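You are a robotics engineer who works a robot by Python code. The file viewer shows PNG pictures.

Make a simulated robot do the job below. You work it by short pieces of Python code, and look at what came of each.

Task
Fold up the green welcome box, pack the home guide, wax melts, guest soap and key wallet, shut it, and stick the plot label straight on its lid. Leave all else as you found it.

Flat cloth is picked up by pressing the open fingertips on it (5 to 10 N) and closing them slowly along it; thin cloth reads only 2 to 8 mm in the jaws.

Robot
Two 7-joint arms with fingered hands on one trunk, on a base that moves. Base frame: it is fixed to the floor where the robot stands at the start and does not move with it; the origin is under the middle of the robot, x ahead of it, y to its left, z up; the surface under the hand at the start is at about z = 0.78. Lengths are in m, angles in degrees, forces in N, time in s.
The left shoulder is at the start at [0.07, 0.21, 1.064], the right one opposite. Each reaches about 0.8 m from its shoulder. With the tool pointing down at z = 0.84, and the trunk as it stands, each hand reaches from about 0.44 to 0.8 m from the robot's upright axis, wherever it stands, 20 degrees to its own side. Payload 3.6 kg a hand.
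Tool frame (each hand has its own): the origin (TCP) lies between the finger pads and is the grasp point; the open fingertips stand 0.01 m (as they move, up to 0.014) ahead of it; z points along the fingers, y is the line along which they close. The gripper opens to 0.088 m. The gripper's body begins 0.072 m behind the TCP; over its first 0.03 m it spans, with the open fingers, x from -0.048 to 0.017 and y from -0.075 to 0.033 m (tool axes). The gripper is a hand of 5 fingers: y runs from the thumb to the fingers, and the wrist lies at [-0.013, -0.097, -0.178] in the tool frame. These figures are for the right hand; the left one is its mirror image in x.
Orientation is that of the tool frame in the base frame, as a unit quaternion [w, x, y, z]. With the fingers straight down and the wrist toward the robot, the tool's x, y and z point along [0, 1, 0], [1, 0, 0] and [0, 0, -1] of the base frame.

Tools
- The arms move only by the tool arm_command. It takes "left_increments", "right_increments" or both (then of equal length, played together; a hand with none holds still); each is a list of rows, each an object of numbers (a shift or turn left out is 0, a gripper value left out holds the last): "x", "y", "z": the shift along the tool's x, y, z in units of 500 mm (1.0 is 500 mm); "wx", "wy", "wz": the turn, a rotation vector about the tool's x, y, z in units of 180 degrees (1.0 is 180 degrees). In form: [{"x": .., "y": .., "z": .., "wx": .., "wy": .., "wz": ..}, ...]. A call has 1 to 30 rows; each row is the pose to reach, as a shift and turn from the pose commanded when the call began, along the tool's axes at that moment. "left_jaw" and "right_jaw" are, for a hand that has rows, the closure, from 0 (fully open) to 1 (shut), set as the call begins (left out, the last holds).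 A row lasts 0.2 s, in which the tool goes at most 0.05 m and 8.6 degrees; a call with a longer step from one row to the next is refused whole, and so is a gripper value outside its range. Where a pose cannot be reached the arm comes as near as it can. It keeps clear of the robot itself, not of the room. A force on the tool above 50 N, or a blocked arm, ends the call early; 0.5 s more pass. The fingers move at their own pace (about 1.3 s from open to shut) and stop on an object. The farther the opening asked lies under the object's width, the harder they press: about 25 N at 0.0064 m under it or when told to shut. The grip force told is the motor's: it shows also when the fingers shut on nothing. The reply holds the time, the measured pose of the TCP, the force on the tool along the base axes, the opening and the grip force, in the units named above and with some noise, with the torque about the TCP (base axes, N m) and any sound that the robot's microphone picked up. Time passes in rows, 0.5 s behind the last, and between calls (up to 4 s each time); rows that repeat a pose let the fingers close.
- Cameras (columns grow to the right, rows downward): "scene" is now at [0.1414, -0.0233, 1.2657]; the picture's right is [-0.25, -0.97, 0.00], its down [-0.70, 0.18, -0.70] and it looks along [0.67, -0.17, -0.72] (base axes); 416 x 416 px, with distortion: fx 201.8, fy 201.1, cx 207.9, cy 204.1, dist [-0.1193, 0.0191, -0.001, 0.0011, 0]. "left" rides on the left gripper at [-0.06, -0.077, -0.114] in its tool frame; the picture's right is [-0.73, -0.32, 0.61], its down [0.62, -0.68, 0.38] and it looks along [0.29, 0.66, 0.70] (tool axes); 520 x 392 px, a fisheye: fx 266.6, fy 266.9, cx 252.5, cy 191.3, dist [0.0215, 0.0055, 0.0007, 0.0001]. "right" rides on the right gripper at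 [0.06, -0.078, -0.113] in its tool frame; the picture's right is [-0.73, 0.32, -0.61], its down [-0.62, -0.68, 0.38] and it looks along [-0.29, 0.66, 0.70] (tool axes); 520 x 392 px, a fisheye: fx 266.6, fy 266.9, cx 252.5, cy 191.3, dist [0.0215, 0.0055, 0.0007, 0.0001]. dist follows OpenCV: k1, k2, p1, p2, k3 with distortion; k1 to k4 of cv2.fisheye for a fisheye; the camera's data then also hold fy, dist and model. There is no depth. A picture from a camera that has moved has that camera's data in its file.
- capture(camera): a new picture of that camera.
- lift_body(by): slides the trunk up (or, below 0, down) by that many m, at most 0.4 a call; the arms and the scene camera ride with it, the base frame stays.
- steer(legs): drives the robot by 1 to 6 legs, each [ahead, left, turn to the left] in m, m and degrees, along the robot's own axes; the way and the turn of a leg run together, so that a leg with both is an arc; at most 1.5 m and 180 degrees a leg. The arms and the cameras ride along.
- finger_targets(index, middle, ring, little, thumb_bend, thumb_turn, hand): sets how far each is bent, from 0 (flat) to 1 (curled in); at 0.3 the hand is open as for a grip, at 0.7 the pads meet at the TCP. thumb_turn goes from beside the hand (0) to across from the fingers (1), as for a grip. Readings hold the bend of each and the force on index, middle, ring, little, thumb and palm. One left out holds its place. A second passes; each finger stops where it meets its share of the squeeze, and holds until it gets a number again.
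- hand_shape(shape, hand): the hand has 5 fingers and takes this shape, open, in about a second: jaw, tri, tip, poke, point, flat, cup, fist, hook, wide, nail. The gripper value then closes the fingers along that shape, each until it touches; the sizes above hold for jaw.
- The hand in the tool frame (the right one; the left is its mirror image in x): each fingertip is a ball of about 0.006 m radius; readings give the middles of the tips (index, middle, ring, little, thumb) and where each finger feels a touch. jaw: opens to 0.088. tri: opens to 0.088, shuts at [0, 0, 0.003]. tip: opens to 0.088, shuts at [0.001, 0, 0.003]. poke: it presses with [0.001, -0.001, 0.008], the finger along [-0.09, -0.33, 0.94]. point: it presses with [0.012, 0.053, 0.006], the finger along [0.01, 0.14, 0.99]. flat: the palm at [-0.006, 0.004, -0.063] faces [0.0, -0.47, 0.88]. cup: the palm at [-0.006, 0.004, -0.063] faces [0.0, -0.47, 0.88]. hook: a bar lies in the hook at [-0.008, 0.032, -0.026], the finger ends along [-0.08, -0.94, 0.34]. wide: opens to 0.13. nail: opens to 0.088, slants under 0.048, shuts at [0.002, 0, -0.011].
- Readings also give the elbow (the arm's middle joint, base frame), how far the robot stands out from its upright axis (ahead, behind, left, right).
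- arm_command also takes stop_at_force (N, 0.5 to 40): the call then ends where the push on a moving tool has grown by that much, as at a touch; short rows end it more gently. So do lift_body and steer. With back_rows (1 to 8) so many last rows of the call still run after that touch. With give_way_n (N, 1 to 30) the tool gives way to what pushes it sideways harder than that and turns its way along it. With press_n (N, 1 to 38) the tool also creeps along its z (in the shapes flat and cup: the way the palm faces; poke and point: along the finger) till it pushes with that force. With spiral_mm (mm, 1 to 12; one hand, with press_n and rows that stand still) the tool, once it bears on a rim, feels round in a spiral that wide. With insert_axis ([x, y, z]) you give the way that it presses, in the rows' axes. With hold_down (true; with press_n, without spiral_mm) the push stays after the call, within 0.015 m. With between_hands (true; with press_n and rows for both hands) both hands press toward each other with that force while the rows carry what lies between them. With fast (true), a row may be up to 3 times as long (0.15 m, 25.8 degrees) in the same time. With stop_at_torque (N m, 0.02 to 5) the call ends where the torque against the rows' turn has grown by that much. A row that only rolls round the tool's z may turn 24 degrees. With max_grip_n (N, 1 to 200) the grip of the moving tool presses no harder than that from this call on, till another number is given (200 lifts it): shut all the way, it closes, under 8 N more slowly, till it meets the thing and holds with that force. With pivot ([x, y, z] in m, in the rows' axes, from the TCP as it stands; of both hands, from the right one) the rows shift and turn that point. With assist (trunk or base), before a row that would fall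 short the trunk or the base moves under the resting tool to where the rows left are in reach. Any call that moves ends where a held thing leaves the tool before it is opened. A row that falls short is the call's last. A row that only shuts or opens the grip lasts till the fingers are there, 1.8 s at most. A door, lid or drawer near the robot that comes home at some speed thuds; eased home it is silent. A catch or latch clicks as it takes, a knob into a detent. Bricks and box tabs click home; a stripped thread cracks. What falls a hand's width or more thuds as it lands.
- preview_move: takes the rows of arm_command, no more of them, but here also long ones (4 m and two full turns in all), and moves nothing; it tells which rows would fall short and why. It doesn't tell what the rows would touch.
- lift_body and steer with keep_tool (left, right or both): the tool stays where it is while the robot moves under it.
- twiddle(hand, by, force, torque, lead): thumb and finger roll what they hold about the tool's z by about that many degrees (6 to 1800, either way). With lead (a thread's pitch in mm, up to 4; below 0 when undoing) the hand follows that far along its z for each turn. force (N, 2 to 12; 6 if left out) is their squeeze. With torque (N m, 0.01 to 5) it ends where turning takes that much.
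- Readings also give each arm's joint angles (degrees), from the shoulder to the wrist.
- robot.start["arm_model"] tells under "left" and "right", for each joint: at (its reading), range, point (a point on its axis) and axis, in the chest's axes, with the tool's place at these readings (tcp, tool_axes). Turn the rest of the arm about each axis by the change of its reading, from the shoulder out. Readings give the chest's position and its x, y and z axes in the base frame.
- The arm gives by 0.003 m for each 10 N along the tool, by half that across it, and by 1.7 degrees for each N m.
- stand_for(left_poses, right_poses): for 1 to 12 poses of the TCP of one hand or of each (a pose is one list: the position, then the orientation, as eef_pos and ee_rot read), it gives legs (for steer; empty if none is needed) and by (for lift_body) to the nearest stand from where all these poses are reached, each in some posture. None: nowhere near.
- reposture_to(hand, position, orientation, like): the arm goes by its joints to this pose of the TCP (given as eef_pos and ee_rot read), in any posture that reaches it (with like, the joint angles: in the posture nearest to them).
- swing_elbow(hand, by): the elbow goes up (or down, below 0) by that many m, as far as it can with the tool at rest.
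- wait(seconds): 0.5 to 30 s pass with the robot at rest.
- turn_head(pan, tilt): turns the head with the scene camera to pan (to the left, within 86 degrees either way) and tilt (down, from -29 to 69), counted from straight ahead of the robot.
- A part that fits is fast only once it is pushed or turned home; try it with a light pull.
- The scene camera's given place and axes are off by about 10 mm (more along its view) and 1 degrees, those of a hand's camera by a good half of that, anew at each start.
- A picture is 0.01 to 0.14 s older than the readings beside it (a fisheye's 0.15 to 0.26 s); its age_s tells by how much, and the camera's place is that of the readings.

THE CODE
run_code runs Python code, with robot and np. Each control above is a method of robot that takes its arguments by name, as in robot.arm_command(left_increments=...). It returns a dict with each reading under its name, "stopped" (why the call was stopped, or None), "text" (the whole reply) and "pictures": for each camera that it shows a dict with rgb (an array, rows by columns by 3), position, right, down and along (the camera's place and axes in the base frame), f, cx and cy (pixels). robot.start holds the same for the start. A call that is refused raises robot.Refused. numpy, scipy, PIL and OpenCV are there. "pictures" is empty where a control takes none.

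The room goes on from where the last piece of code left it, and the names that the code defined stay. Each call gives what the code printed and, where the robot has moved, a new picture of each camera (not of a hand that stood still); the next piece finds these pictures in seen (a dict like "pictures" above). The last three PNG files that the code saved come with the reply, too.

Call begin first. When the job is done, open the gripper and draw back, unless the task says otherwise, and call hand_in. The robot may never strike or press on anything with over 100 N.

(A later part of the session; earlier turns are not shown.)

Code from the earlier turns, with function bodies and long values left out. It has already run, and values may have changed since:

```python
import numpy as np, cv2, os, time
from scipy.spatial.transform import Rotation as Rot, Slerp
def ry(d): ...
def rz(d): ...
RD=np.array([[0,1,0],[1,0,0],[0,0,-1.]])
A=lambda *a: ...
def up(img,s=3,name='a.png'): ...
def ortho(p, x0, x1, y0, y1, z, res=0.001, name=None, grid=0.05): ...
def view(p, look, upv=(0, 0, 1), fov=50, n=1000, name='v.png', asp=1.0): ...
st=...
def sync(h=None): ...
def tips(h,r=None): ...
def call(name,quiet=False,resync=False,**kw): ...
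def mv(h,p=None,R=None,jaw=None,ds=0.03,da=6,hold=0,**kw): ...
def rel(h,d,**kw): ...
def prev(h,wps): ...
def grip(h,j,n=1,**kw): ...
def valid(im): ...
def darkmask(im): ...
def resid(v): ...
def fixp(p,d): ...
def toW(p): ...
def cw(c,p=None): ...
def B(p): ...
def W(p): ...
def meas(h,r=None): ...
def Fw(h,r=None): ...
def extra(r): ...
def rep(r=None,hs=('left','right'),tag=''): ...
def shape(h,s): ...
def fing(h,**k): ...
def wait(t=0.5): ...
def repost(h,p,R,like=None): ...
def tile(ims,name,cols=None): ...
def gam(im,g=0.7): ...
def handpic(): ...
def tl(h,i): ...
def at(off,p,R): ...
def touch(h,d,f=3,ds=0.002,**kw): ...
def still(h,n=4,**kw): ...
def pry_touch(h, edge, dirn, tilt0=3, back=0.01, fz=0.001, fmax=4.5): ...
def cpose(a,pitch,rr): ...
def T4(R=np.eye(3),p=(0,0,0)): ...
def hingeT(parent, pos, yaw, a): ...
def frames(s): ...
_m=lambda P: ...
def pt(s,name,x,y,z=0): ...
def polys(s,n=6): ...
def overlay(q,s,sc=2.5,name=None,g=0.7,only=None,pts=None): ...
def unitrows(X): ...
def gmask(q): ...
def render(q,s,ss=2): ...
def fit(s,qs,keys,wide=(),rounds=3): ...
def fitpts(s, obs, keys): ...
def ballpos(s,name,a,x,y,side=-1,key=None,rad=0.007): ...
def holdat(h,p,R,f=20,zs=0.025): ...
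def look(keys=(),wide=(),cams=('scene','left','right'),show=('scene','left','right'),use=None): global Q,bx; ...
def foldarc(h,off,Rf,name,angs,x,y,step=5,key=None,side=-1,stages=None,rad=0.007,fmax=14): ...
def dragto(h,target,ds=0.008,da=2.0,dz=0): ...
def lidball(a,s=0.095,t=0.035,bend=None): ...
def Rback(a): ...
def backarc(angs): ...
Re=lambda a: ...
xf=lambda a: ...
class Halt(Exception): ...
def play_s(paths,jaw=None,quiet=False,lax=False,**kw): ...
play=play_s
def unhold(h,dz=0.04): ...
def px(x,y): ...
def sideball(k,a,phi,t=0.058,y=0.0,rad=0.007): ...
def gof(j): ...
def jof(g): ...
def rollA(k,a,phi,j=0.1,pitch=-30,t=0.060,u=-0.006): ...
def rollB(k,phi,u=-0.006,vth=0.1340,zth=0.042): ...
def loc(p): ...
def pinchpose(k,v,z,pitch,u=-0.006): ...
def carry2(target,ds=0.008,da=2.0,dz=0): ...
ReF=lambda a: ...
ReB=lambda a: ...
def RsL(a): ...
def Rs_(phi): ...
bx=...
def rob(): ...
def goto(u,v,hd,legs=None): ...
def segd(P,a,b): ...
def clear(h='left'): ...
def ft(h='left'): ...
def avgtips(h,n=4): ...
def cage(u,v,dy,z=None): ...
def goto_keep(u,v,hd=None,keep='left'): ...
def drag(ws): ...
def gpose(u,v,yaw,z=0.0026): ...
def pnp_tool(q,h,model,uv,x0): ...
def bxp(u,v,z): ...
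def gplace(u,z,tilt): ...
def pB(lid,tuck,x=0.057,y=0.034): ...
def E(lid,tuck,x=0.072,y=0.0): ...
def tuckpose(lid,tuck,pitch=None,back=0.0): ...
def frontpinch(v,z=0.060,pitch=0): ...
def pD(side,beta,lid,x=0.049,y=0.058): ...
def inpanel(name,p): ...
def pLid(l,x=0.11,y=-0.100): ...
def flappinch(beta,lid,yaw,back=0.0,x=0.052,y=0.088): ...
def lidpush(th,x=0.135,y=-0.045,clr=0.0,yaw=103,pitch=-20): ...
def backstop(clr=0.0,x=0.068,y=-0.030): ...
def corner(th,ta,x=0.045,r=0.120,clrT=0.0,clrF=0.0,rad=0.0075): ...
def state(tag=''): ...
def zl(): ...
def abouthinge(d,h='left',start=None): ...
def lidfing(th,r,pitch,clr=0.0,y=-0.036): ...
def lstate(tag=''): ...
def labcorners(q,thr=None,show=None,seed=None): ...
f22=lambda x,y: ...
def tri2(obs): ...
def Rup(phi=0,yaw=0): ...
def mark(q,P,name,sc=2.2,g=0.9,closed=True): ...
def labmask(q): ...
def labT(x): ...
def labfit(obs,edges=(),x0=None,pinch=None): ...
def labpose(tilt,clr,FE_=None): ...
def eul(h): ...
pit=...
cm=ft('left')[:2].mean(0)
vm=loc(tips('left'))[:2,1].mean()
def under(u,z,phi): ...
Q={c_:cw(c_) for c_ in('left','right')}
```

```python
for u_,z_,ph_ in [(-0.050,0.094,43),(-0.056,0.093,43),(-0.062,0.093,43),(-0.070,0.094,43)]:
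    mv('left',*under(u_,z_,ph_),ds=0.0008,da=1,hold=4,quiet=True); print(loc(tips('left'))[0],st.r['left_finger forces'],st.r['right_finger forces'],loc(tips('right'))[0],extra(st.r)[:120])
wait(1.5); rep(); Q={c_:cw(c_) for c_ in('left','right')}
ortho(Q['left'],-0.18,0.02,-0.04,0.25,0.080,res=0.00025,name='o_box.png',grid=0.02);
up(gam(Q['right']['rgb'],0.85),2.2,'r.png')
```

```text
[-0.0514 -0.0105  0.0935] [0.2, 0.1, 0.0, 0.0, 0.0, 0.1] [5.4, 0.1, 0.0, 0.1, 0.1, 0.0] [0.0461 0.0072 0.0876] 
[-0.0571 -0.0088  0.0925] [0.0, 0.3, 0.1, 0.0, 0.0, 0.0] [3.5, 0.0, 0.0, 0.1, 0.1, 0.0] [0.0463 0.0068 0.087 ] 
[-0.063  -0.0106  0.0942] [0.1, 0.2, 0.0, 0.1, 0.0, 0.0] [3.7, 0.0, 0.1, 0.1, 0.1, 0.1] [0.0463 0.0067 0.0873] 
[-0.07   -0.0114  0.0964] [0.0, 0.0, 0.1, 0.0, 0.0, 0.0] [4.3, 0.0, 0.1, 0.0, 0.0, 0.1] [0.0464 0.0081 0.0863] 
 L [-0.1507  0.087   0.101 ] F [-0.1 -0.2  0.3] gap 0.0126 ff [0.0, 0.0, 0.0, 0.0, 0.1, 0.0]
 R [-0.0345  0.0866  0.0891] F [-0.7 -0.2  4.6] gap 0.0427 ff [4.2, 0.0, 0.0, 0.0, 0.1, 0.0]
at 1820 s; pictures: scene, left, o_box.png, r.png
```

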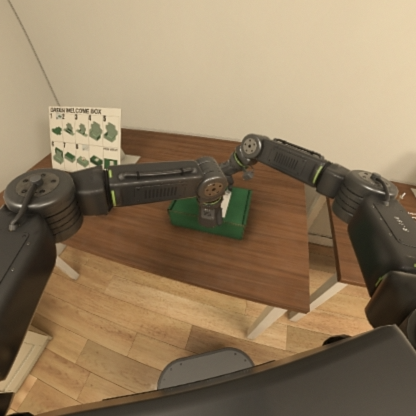

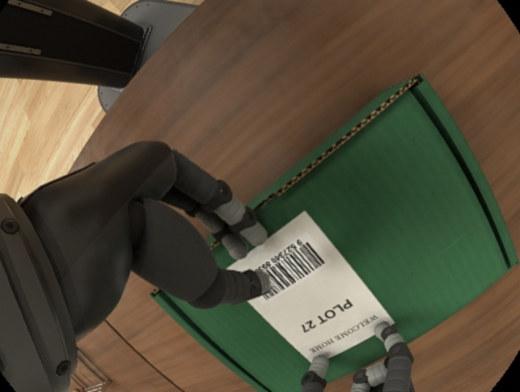

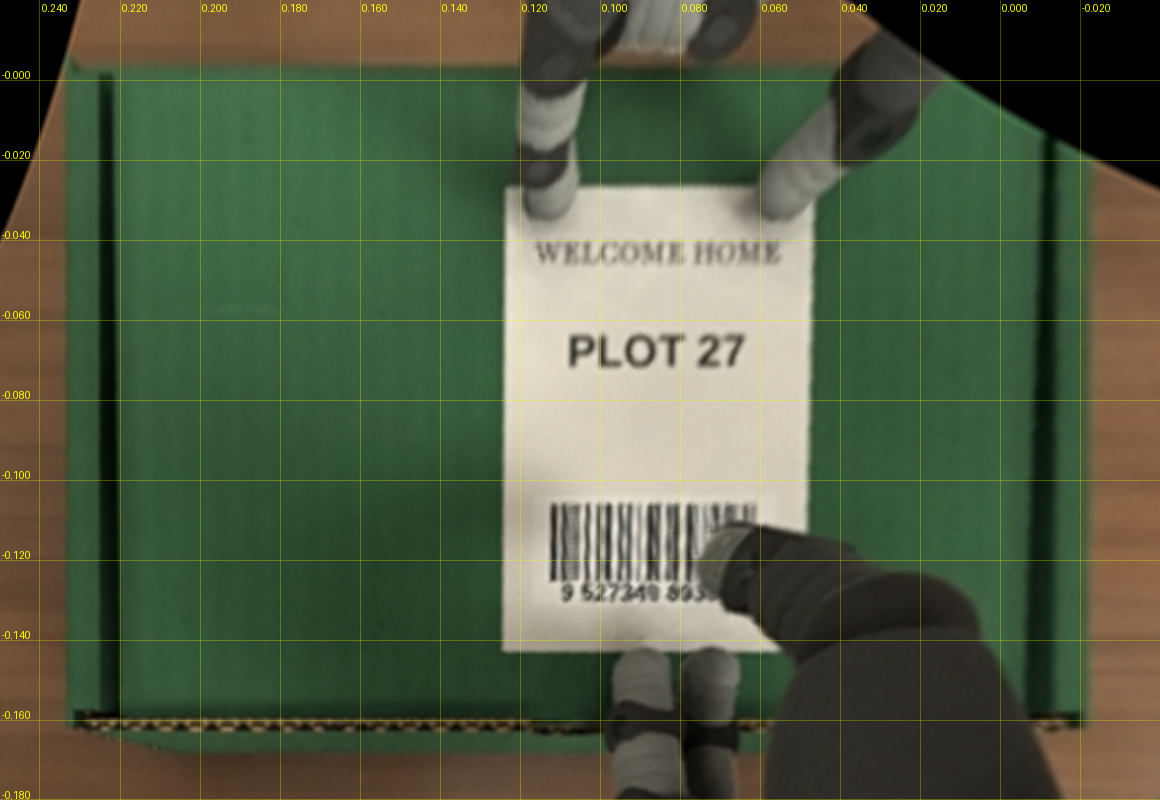

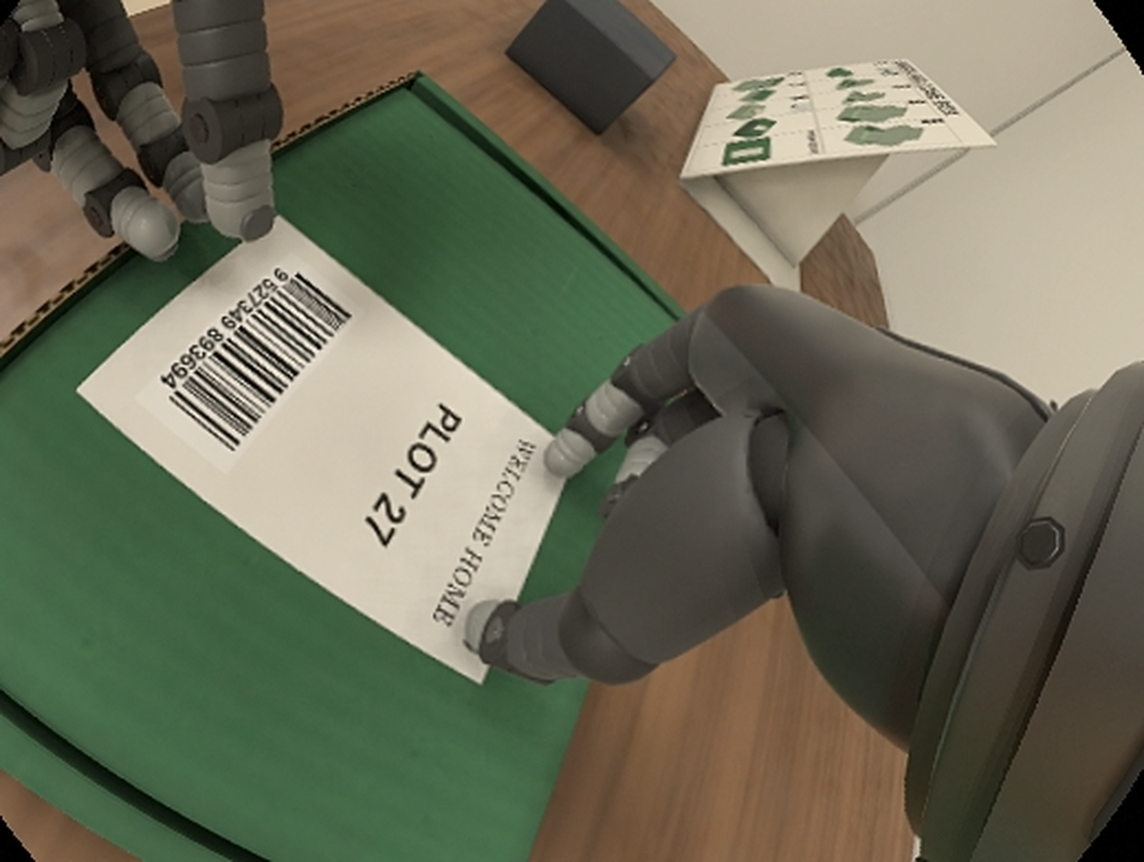

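```python
mv('left',*under(-0.10,0.115,40),ds=0.008,quiet=True); mv('left',bxp(-0.17,0.10,0.17),Rup(30,0),ds=0.025)
still('right',8,press_n=8,quiet=True); print('far',st.r['right_finger forces'],loc(tips('right'))[[0,4]].tolist())
unhold('right',0.012)
Rp2=rz(bx['yaw']+90)@ry(-0.6)@RD
def presslab(u,v=-0.018,f=8,n=10):
    mv('right',bxp(u,v,0.100),Rp2,ds=0.015,hold=1,quiet=True)
    touch('right',[0,0,-0.02],f=1.5,ds=0.0015)
    still('right',n,press_n=f,quiet=True); print(u,v,'F',Fw('right').round(1),st.r['right_finger forces'],loc(tips('right'))[[0,4]].round(4).tolist(),extra(st.r)[:200])
    unhold('right',0.012)
```

```text
L [-0.2516  0.2061  0.1693] F [ 0.3 -0.4 -0.6] gap 0.0126 ff [0.0, 0.0, 0.0, 0.1, 0.0, 0.0]
far [5.7, 0.0, 0.0, 0.0, 2.1, 0.1] [[0.04583948255615446, 0.00801338118084947, 0.08599999999999998], [0.04551743509047653, -0.04598565849051737, 0.08689999999999998]]
   !! off right [ 0.0008 -0.0013 -0.0041] 0.3
 R [-0.0341  0.0856  0.0968] F [ 0.2  0.3 -0.6] gap 0.0418 ff [0.0, 0.0, 0.0, 0.1, 0.1, 0.0]
at 1827 s; pictures: scene, right, left
```

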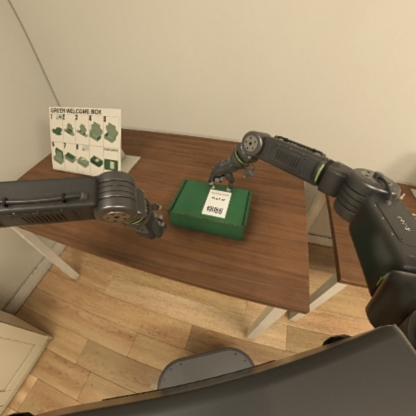

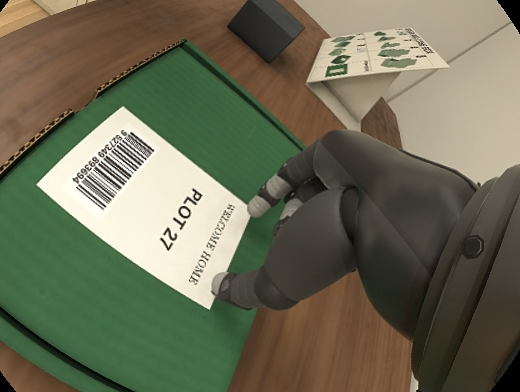

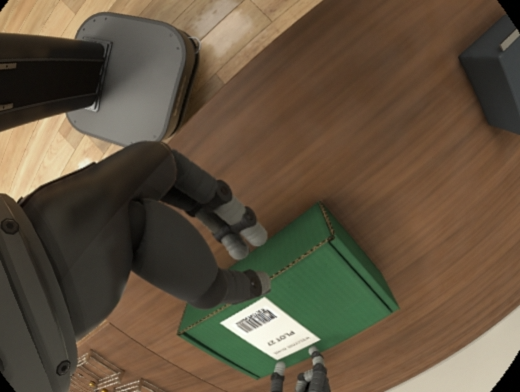

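```python
for u_ in (0.020,-0.004,-0.028,-0.051):
    presslab(u_)
wait(0.5); Q={c_:cw(c_) for c_ in('left','right')}
ortho(Q['left'],-0.18,0.02,-0.04,0.25,0.079,res=0.00025,name='o_box.png',grid=0.02);
```

```text
R [-0.058   0.0889  0.0887] F [0.5 0.3 0.4] gap 0.0426 ff [0.3, 0.0, 0.1, 0.1, 0.0, 0.0]
   >> stopped in row 10 (right hand): the force on the tool changed by as much as was asked; the commanded pose now lies on the row's line, as far along as the tool got
0.02 -0.018 F [-1.7 -0.8  8.4] [4.5, 0.1, 0.1, 0.0, 3.4, 0.0] [[0.0204, 0.0098, 0.0849], [0.0215, -0.0445, 0.0866]] 
 R [-0.0841  0.088   0.0884] F [-0.5  0.5 -0.2] gap 0.042 ff [0.0, 0.0, 0.0, 0.0, 0.2, 0.1]
   >> stopped in row 10 (right hand): the force on the tool changed by as much as was asked; the commanded pose now lies on the row's line, as far along as the tool got
-0.004 -0.018 F [-0.5  0.8  8.3] [0.0, 0.0, 0.1, 0.0, 8.2, 0.1] [[-0.0045, 0.0099, 0.0849], [-0.0038, -0.0449, 0.0846]] 
 R [-0.1085  0.0866  0.0873] F [-0.6 -0.   0.6] gap 0.0426 ff [0.0, 0.1, 0.0, 0.0, 0.1, 0.0]
   >> stopped in row 10 (right hand): the force on the tool changed by as much as was asked; the commanded pose now lies on the row's line, as far along as the tool got
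-0.028 -0.018 F [ 0.5 -0.1  8.2] [0.6, 0.1, 0.0, 0.0, 7.4, 0.0] [[-0.0291, 0.0087, 0.0832], [-0.0284, -0.0456, 0.0843]] 
 R [-0.1314  0.0878  0.087 ] F [ 0.4 -0.1  0.6] gap 0.0425 ff [0.0, 0.0, 0.0, 0.0, 0.2, 0.0]
   >> stopped in row 12 (right hand): the force on the tool changed by as much as was asked; the commanded pose now lies on the row's line, as far along as the tool got
-0.051 -0.018 F [-0.1 -0.6  8. ] [1.8, 0.0, 0.0, 0.1, 6.4, 0.1] [[-0.0498, 0.0093, 0.0841], [-0.0499, -0.0452, 0.0853]] 
   !! off right [-0.002  -0.0009 -0.0048] 0.3
 R [-0.1319  0.0868  0.095 ] F [-1.1  0.5 -0.6] gap 0.0415 ff [0.0, 0.0, 0.0, 0.0, 0.0, 0.0]
at 1856 s; pictures: scene, right, o_box.png
```

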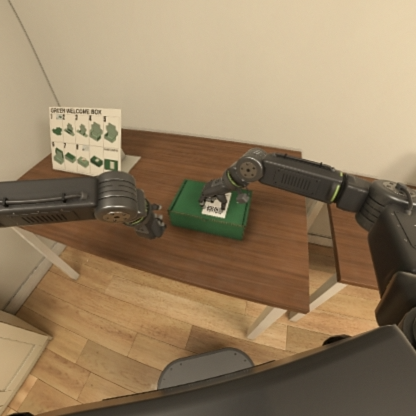

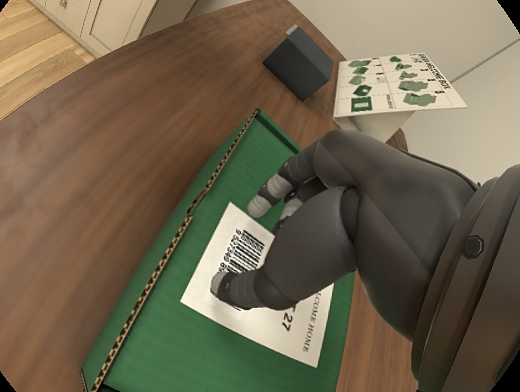

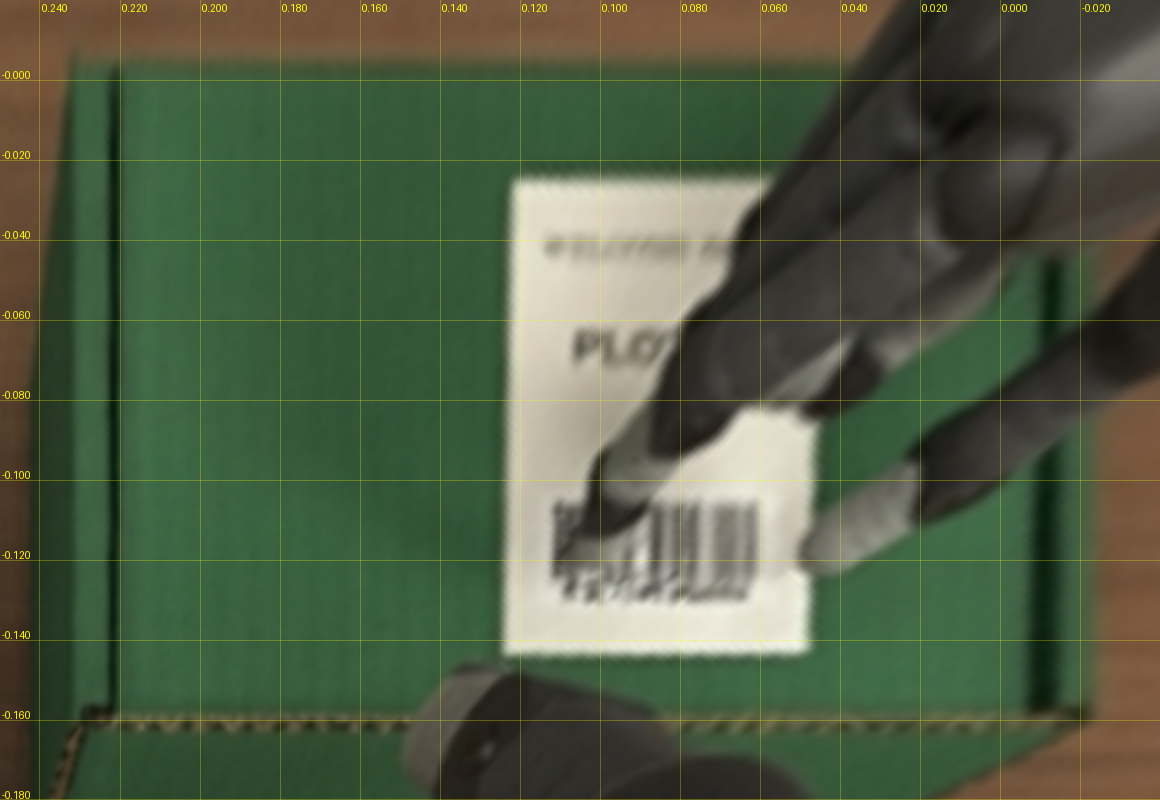

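```python
rel('right',[0,0,0.006],quiet=True); grip('right',0.85,8,quiet=True)
Rp2=rz(bx['yaw']+90)@ry(0)@RD
for u_ in (-0.045,0.038,-0.004):
    presslab(u_,f=10,n=12)
wait(0.5); qA=cw('left')
mv('right',bxp(-0.012,-0.018,0.096),Rp2,hold=1,quiet=True); touch('right',[0,0,-0.016],f=1.5,ds=0.0015); still('right',6,press_n=3,quiet=True)
sync('right'); p0_=st.cmd['right'][0].copy()
play({'right':[(p0_+A(0.001*i,0,0),st.cmd['right'][1]) for i in range(1,9)]},press_n=3,lax=True); print(meas('right')[0]-p0_)
unhold('right',0.03); mv('right',bxp(0.0,-0.13,0.15),rz(80)@ry(-10)@RD)
wait(0.5); qB=cw('left'); qR=cw('right')
a=qA['rgb'][260:392,180:420]; b=qB['rgb'][260:392,180:420]; up(np.vstack([a,b]),4,'cmp.png')
ortho(qB,-0.18,0.02,-0.04,0.25,0.079,res=0.00025,name='o_box.png',grid=0.02);
ortho(qR,-0.18,0.02,-0.04,0.25,0.079,res=0.00025,name='o_box2.png',grid=0.02);
```

```text
R [-0.1243  0.0859  0.087 ] F [0.5 0.9 0.1] gap 0.012 ff [0.0, 0.0, 0.1, 0.0, 0.2, 0.0]
   >> stopped in row 11 (right hand): the force on the tool changed by as much as was asked; the commanded pose now lies on the row's line, as far along as the tool got
-0.045 -0.018 F [-1.3 -0.1 13.2] [6.9, 0.0, 0.0, 0.1, 6.0, 0.0] [[-0.0429, -0.0042, 0.0843], [-0.0431, -0.0323, 0.0842]] 
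   !! off right [ 0.0012 -0.0011 -0.0052] 0.3
 R [-0.1225  0.0854  0.0942] F [-0.4 -0.5 -0.8] gap 0.0133 ff [0.1, 0.0, 0.0, 0.0, 0.0, 0.0]
 R [-0.0404  0.0889  0.0899] F [-0.6  0.2  0.7] gap 0.0139 ff [0.2, 0.1, 0.1, 0.0, 0.1, 0.0]
   >> stopped in row 9 (right hand): the force on the tool changed by as much as was asked; the commanded pose now lies on the row's line, as far along as the tool got
0.038 -0.018 F [-0.3 -1.9  9.8] [6.3, 0.0, 0.0, 0.1, 3.2, 0.1] [[0.038, -0.0061, 0.0857], [0.0378, -0.0315, 0.0879]] 
   !! off right [ 0.001   0.001  -0.0048] 0.4
 R [-0.0411  0.088   0.0966] F [ 0.   0.1 -0.7] gap 0.0153 ff [0.0, 0.1, 0.0, 0.0, 0.0, 0.0]
 R [-0.0863  0.0863  0.0893] F [-1.   0.2 -0.7] gap 0.0147 ff [0.2, 0.0, 0.0, 0.0, 0.1, 0.0]
   >> stopped in row 11 (right hand): the force on the tool changed by as much as was asked; the commanded pose now lies on the row's line, as far along as the tool got
-0.004 -0.018 F [ 0.9  0.1 10.4] [6.2, 0.1, 0.1, 0.0, 4.0, 0.0] [[-0.0046, -0.006, 0.0858], [-0.0044, -0.0309, 0.0862]] 
 R [-0.0914  0.0875  0.0893] F [-0.4  0.1 -0.3] gap 0.0129 ff [0.2, 0.0, 0.0, 0.0, 0.1, 0.1]
   >> stopped in row 7 (right hand): the force on the tool changed by as much as was asked; the commanded pose now lies on the row's line, as far along as the tool got
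 R [-0.0836  0.0885  0.089 ] F [-0.4  0.3  1.3] gap 0.0142 ff [1.4, 0.0, 0.2, 0.0, 0.6, 0.0]
[0.0076 0.0009 0.0002]
 R [-0.0811 -0.0266  0.1504] F [-0.3  0.3 -0.4] gap 0.0154 ff [0.1, 0.0, 0.0, 0.0, 0.0, 0.1]
at 1894 s; pictures: scene, right, cmp.png, o_box.png, o_box2.png
```

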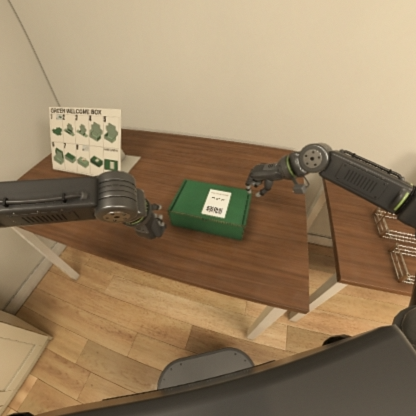

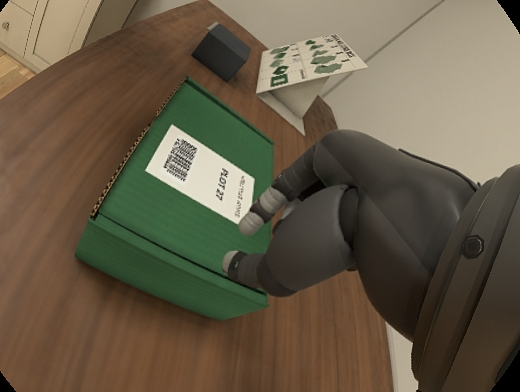

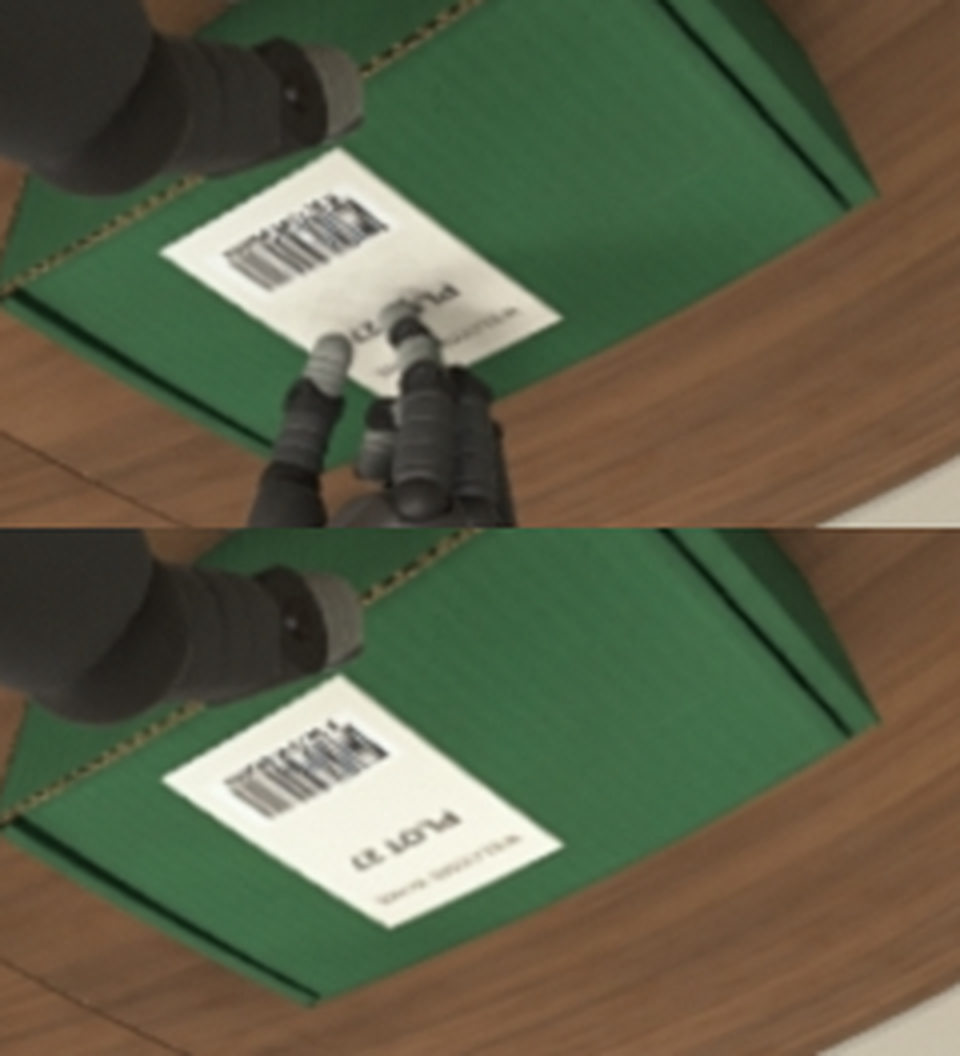

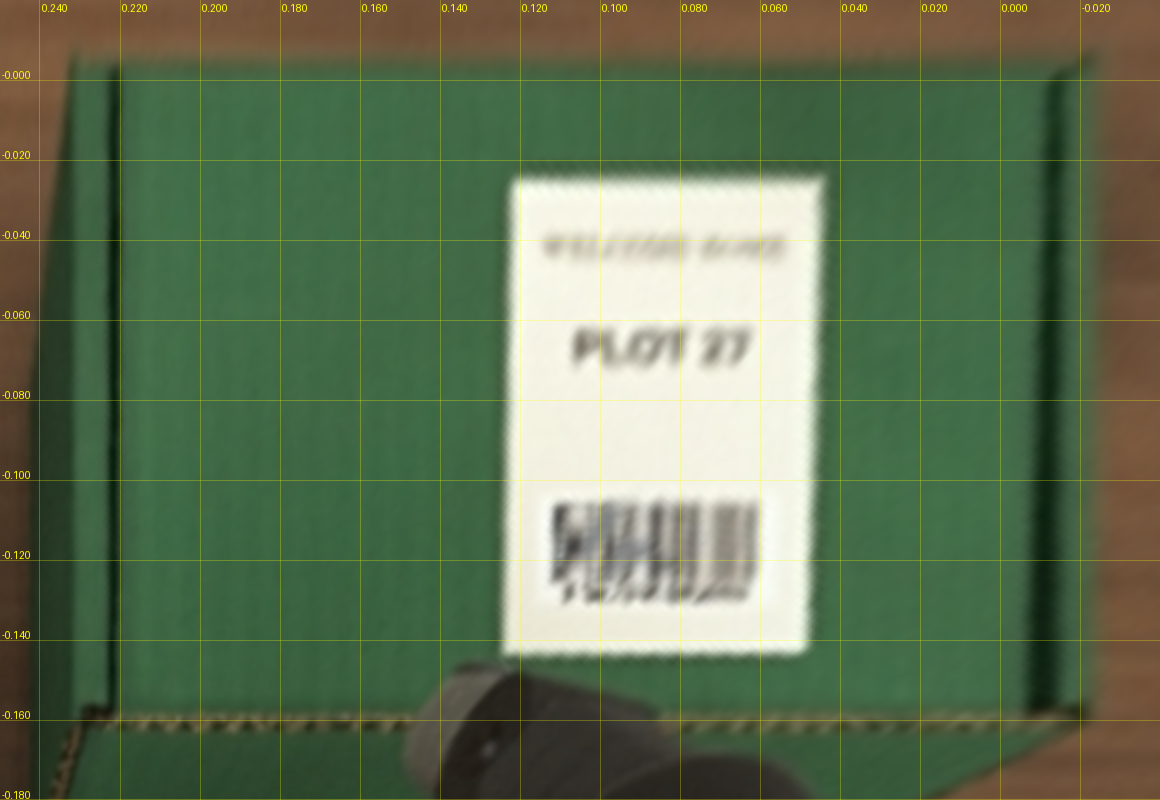

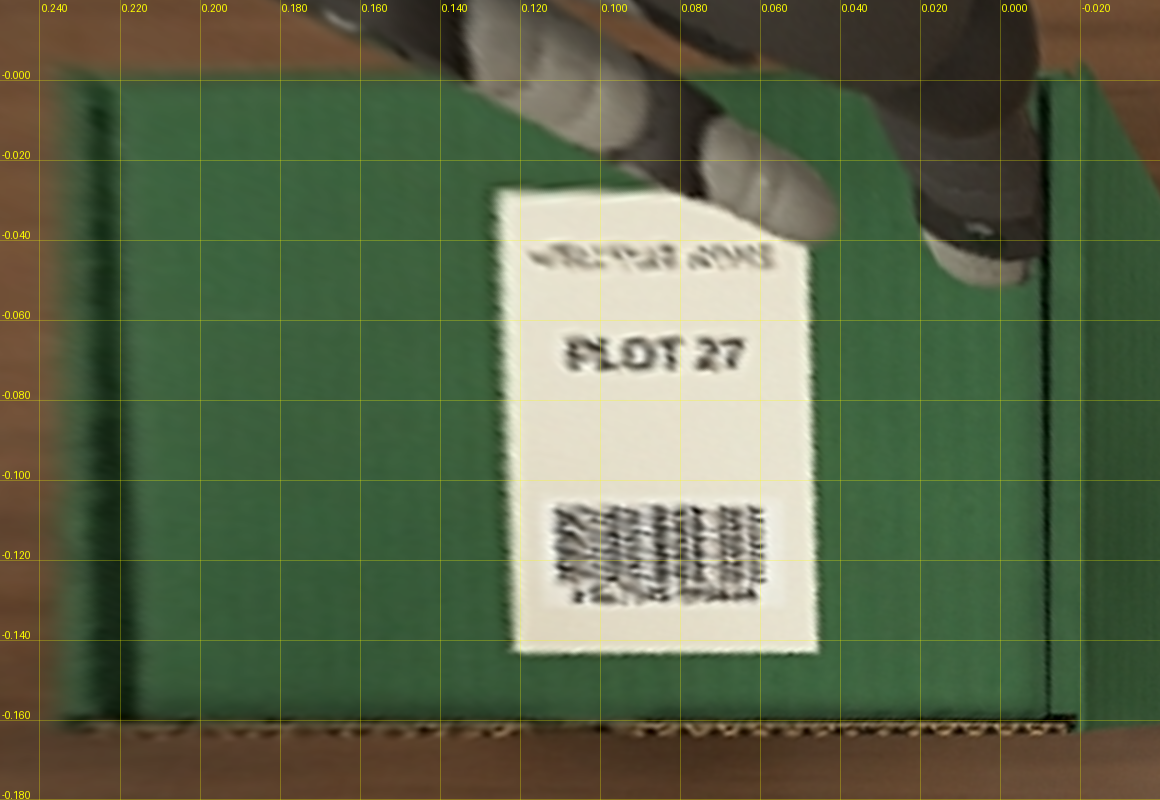

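```python
mv('right',A(-0.10,-0.12,0.22),rz(70)@ry(-15)@RD,quiet=True)
mv('left',A(-0.22,0.14,0.22),Rup(30,0),quiet=True)
shape('right','jaw'); shape('left','jaw'); grip('right',0,3,quiet=True); grip('left',0,3,quiet=True)
wait(15); qT=cw('left'); qS=cw('right')
ortho(qT,-0.18,0.02,-0.04,0.25,0.079,res=0.0003,name='o_box.png',grid=0.02);
v=view(qS,bxp(0,0,0.05),fov=55,n=1000,name=None,asp=0.65); up(gam(v['rgb'],0.8),1,'z_r.png')
goto(-0.95,0.0,rob()[1]); call('turn_head',pan=-12,tilt=36); wait(15)
q=cw('scene'); v=view(q,[-0.08,0.3,0.05],fov=62,n=1200,name=None,asp=0.6); up(gam(v['rgb'],0.85),1,'z_scene.png'); rep()
```

```text
robot (array([-0.9505,  0.0003]), 28.0)
 L [-0.5058  0.2001  0.2209] F [ 0.1 -0.1 -0.2] gap 0.0855 ff [0.0, 0.0, 0.0, 0.0, 0.0, 0.1]
 R [-0.3866 -0.0605  0.2194] F [ 0.1 -0.2  0.7] gap 0.0811 ff [0.0, 0.1, 0.1, 0.1, 0.1, 0.0]
at 1936 s; pictures: scene, right, left, o_box.png, z_r.png, z_scene.png
```

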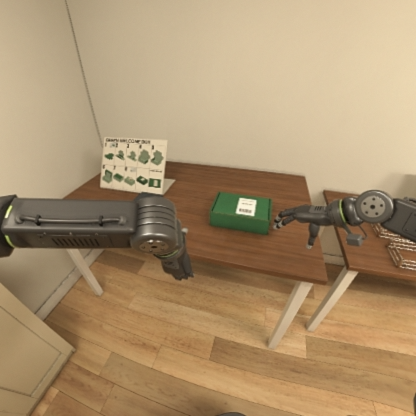

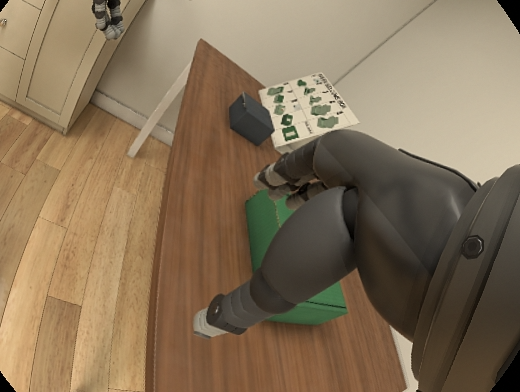

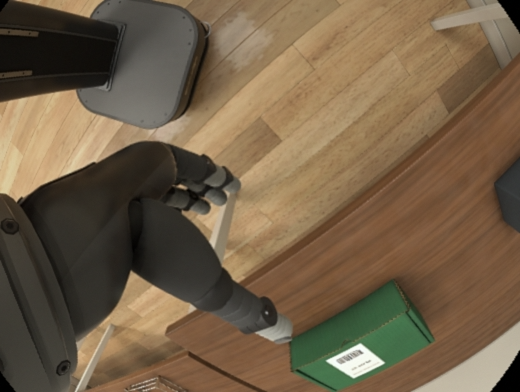

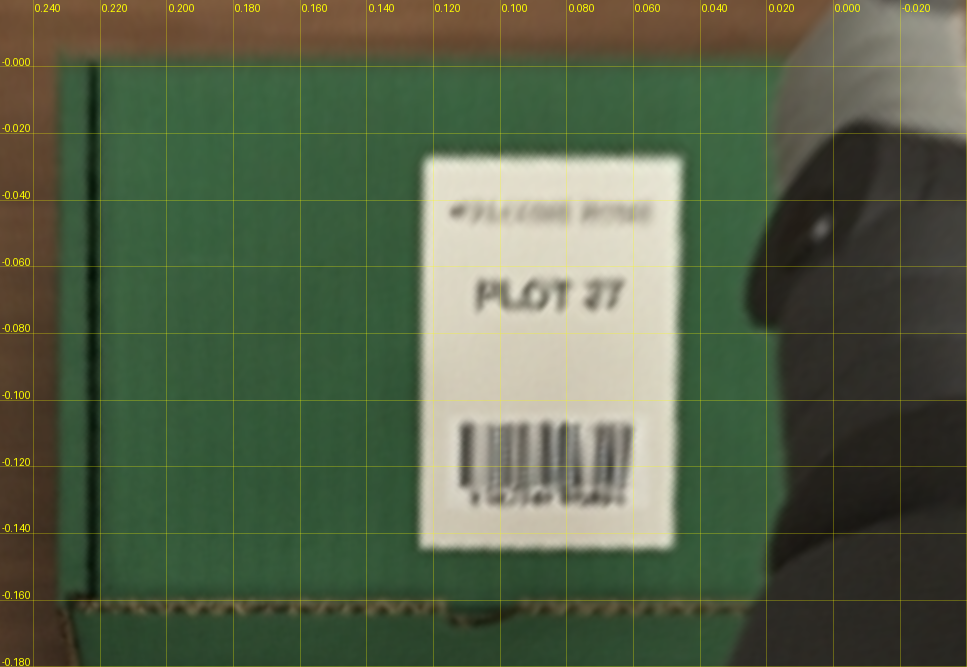

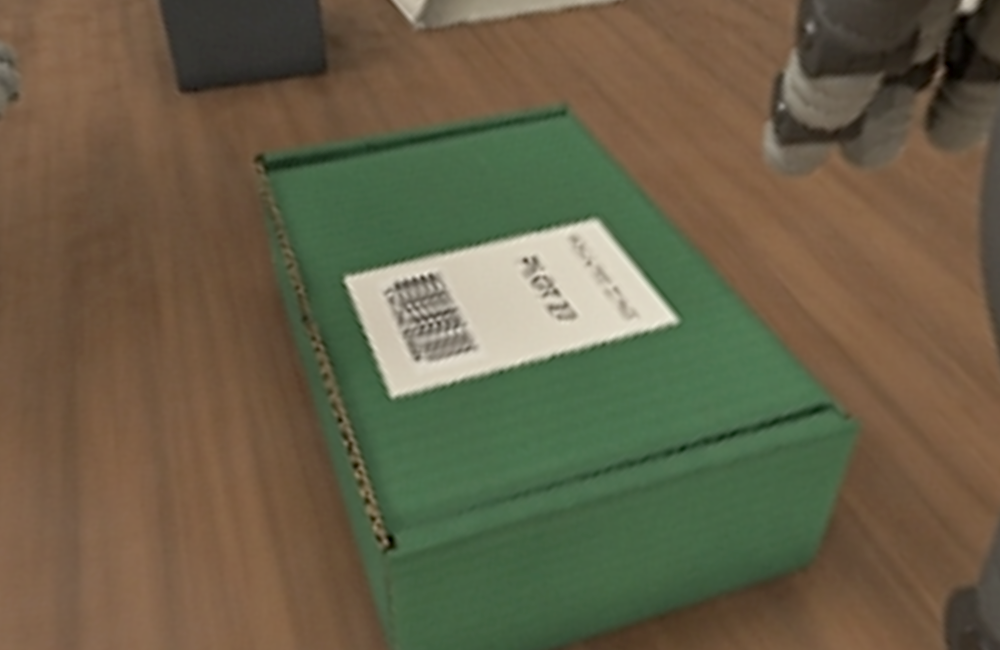

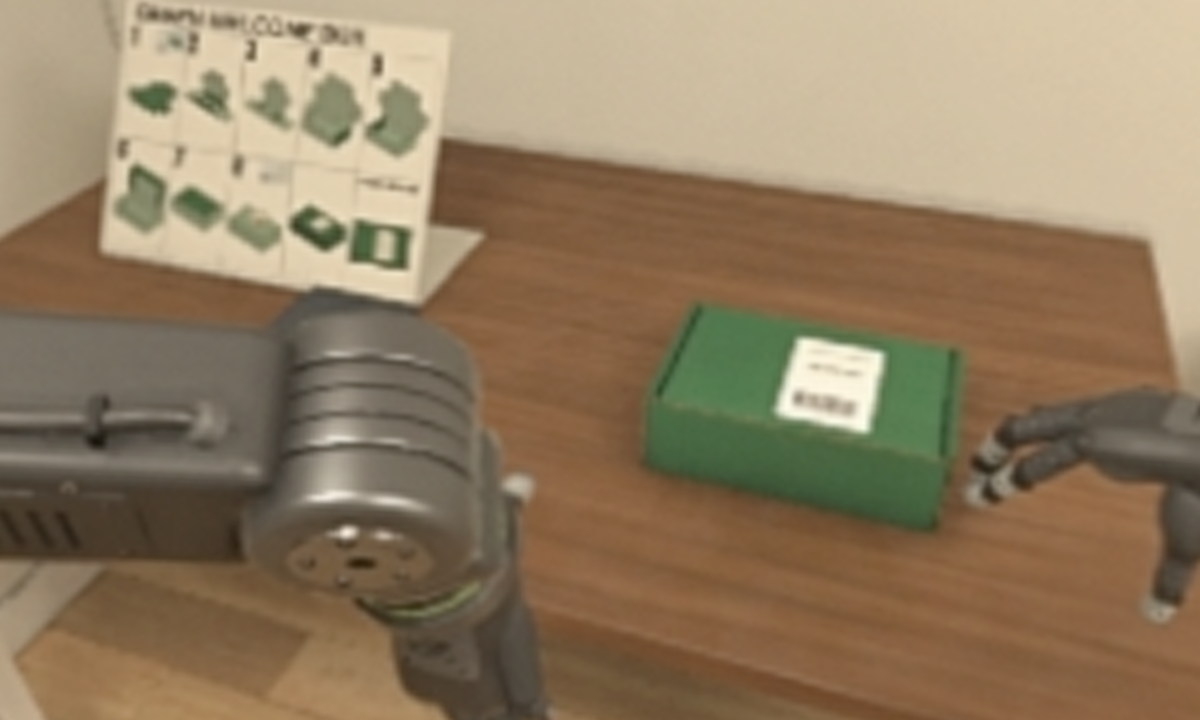

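Request:
hand_in()

```text
Handed in.
```

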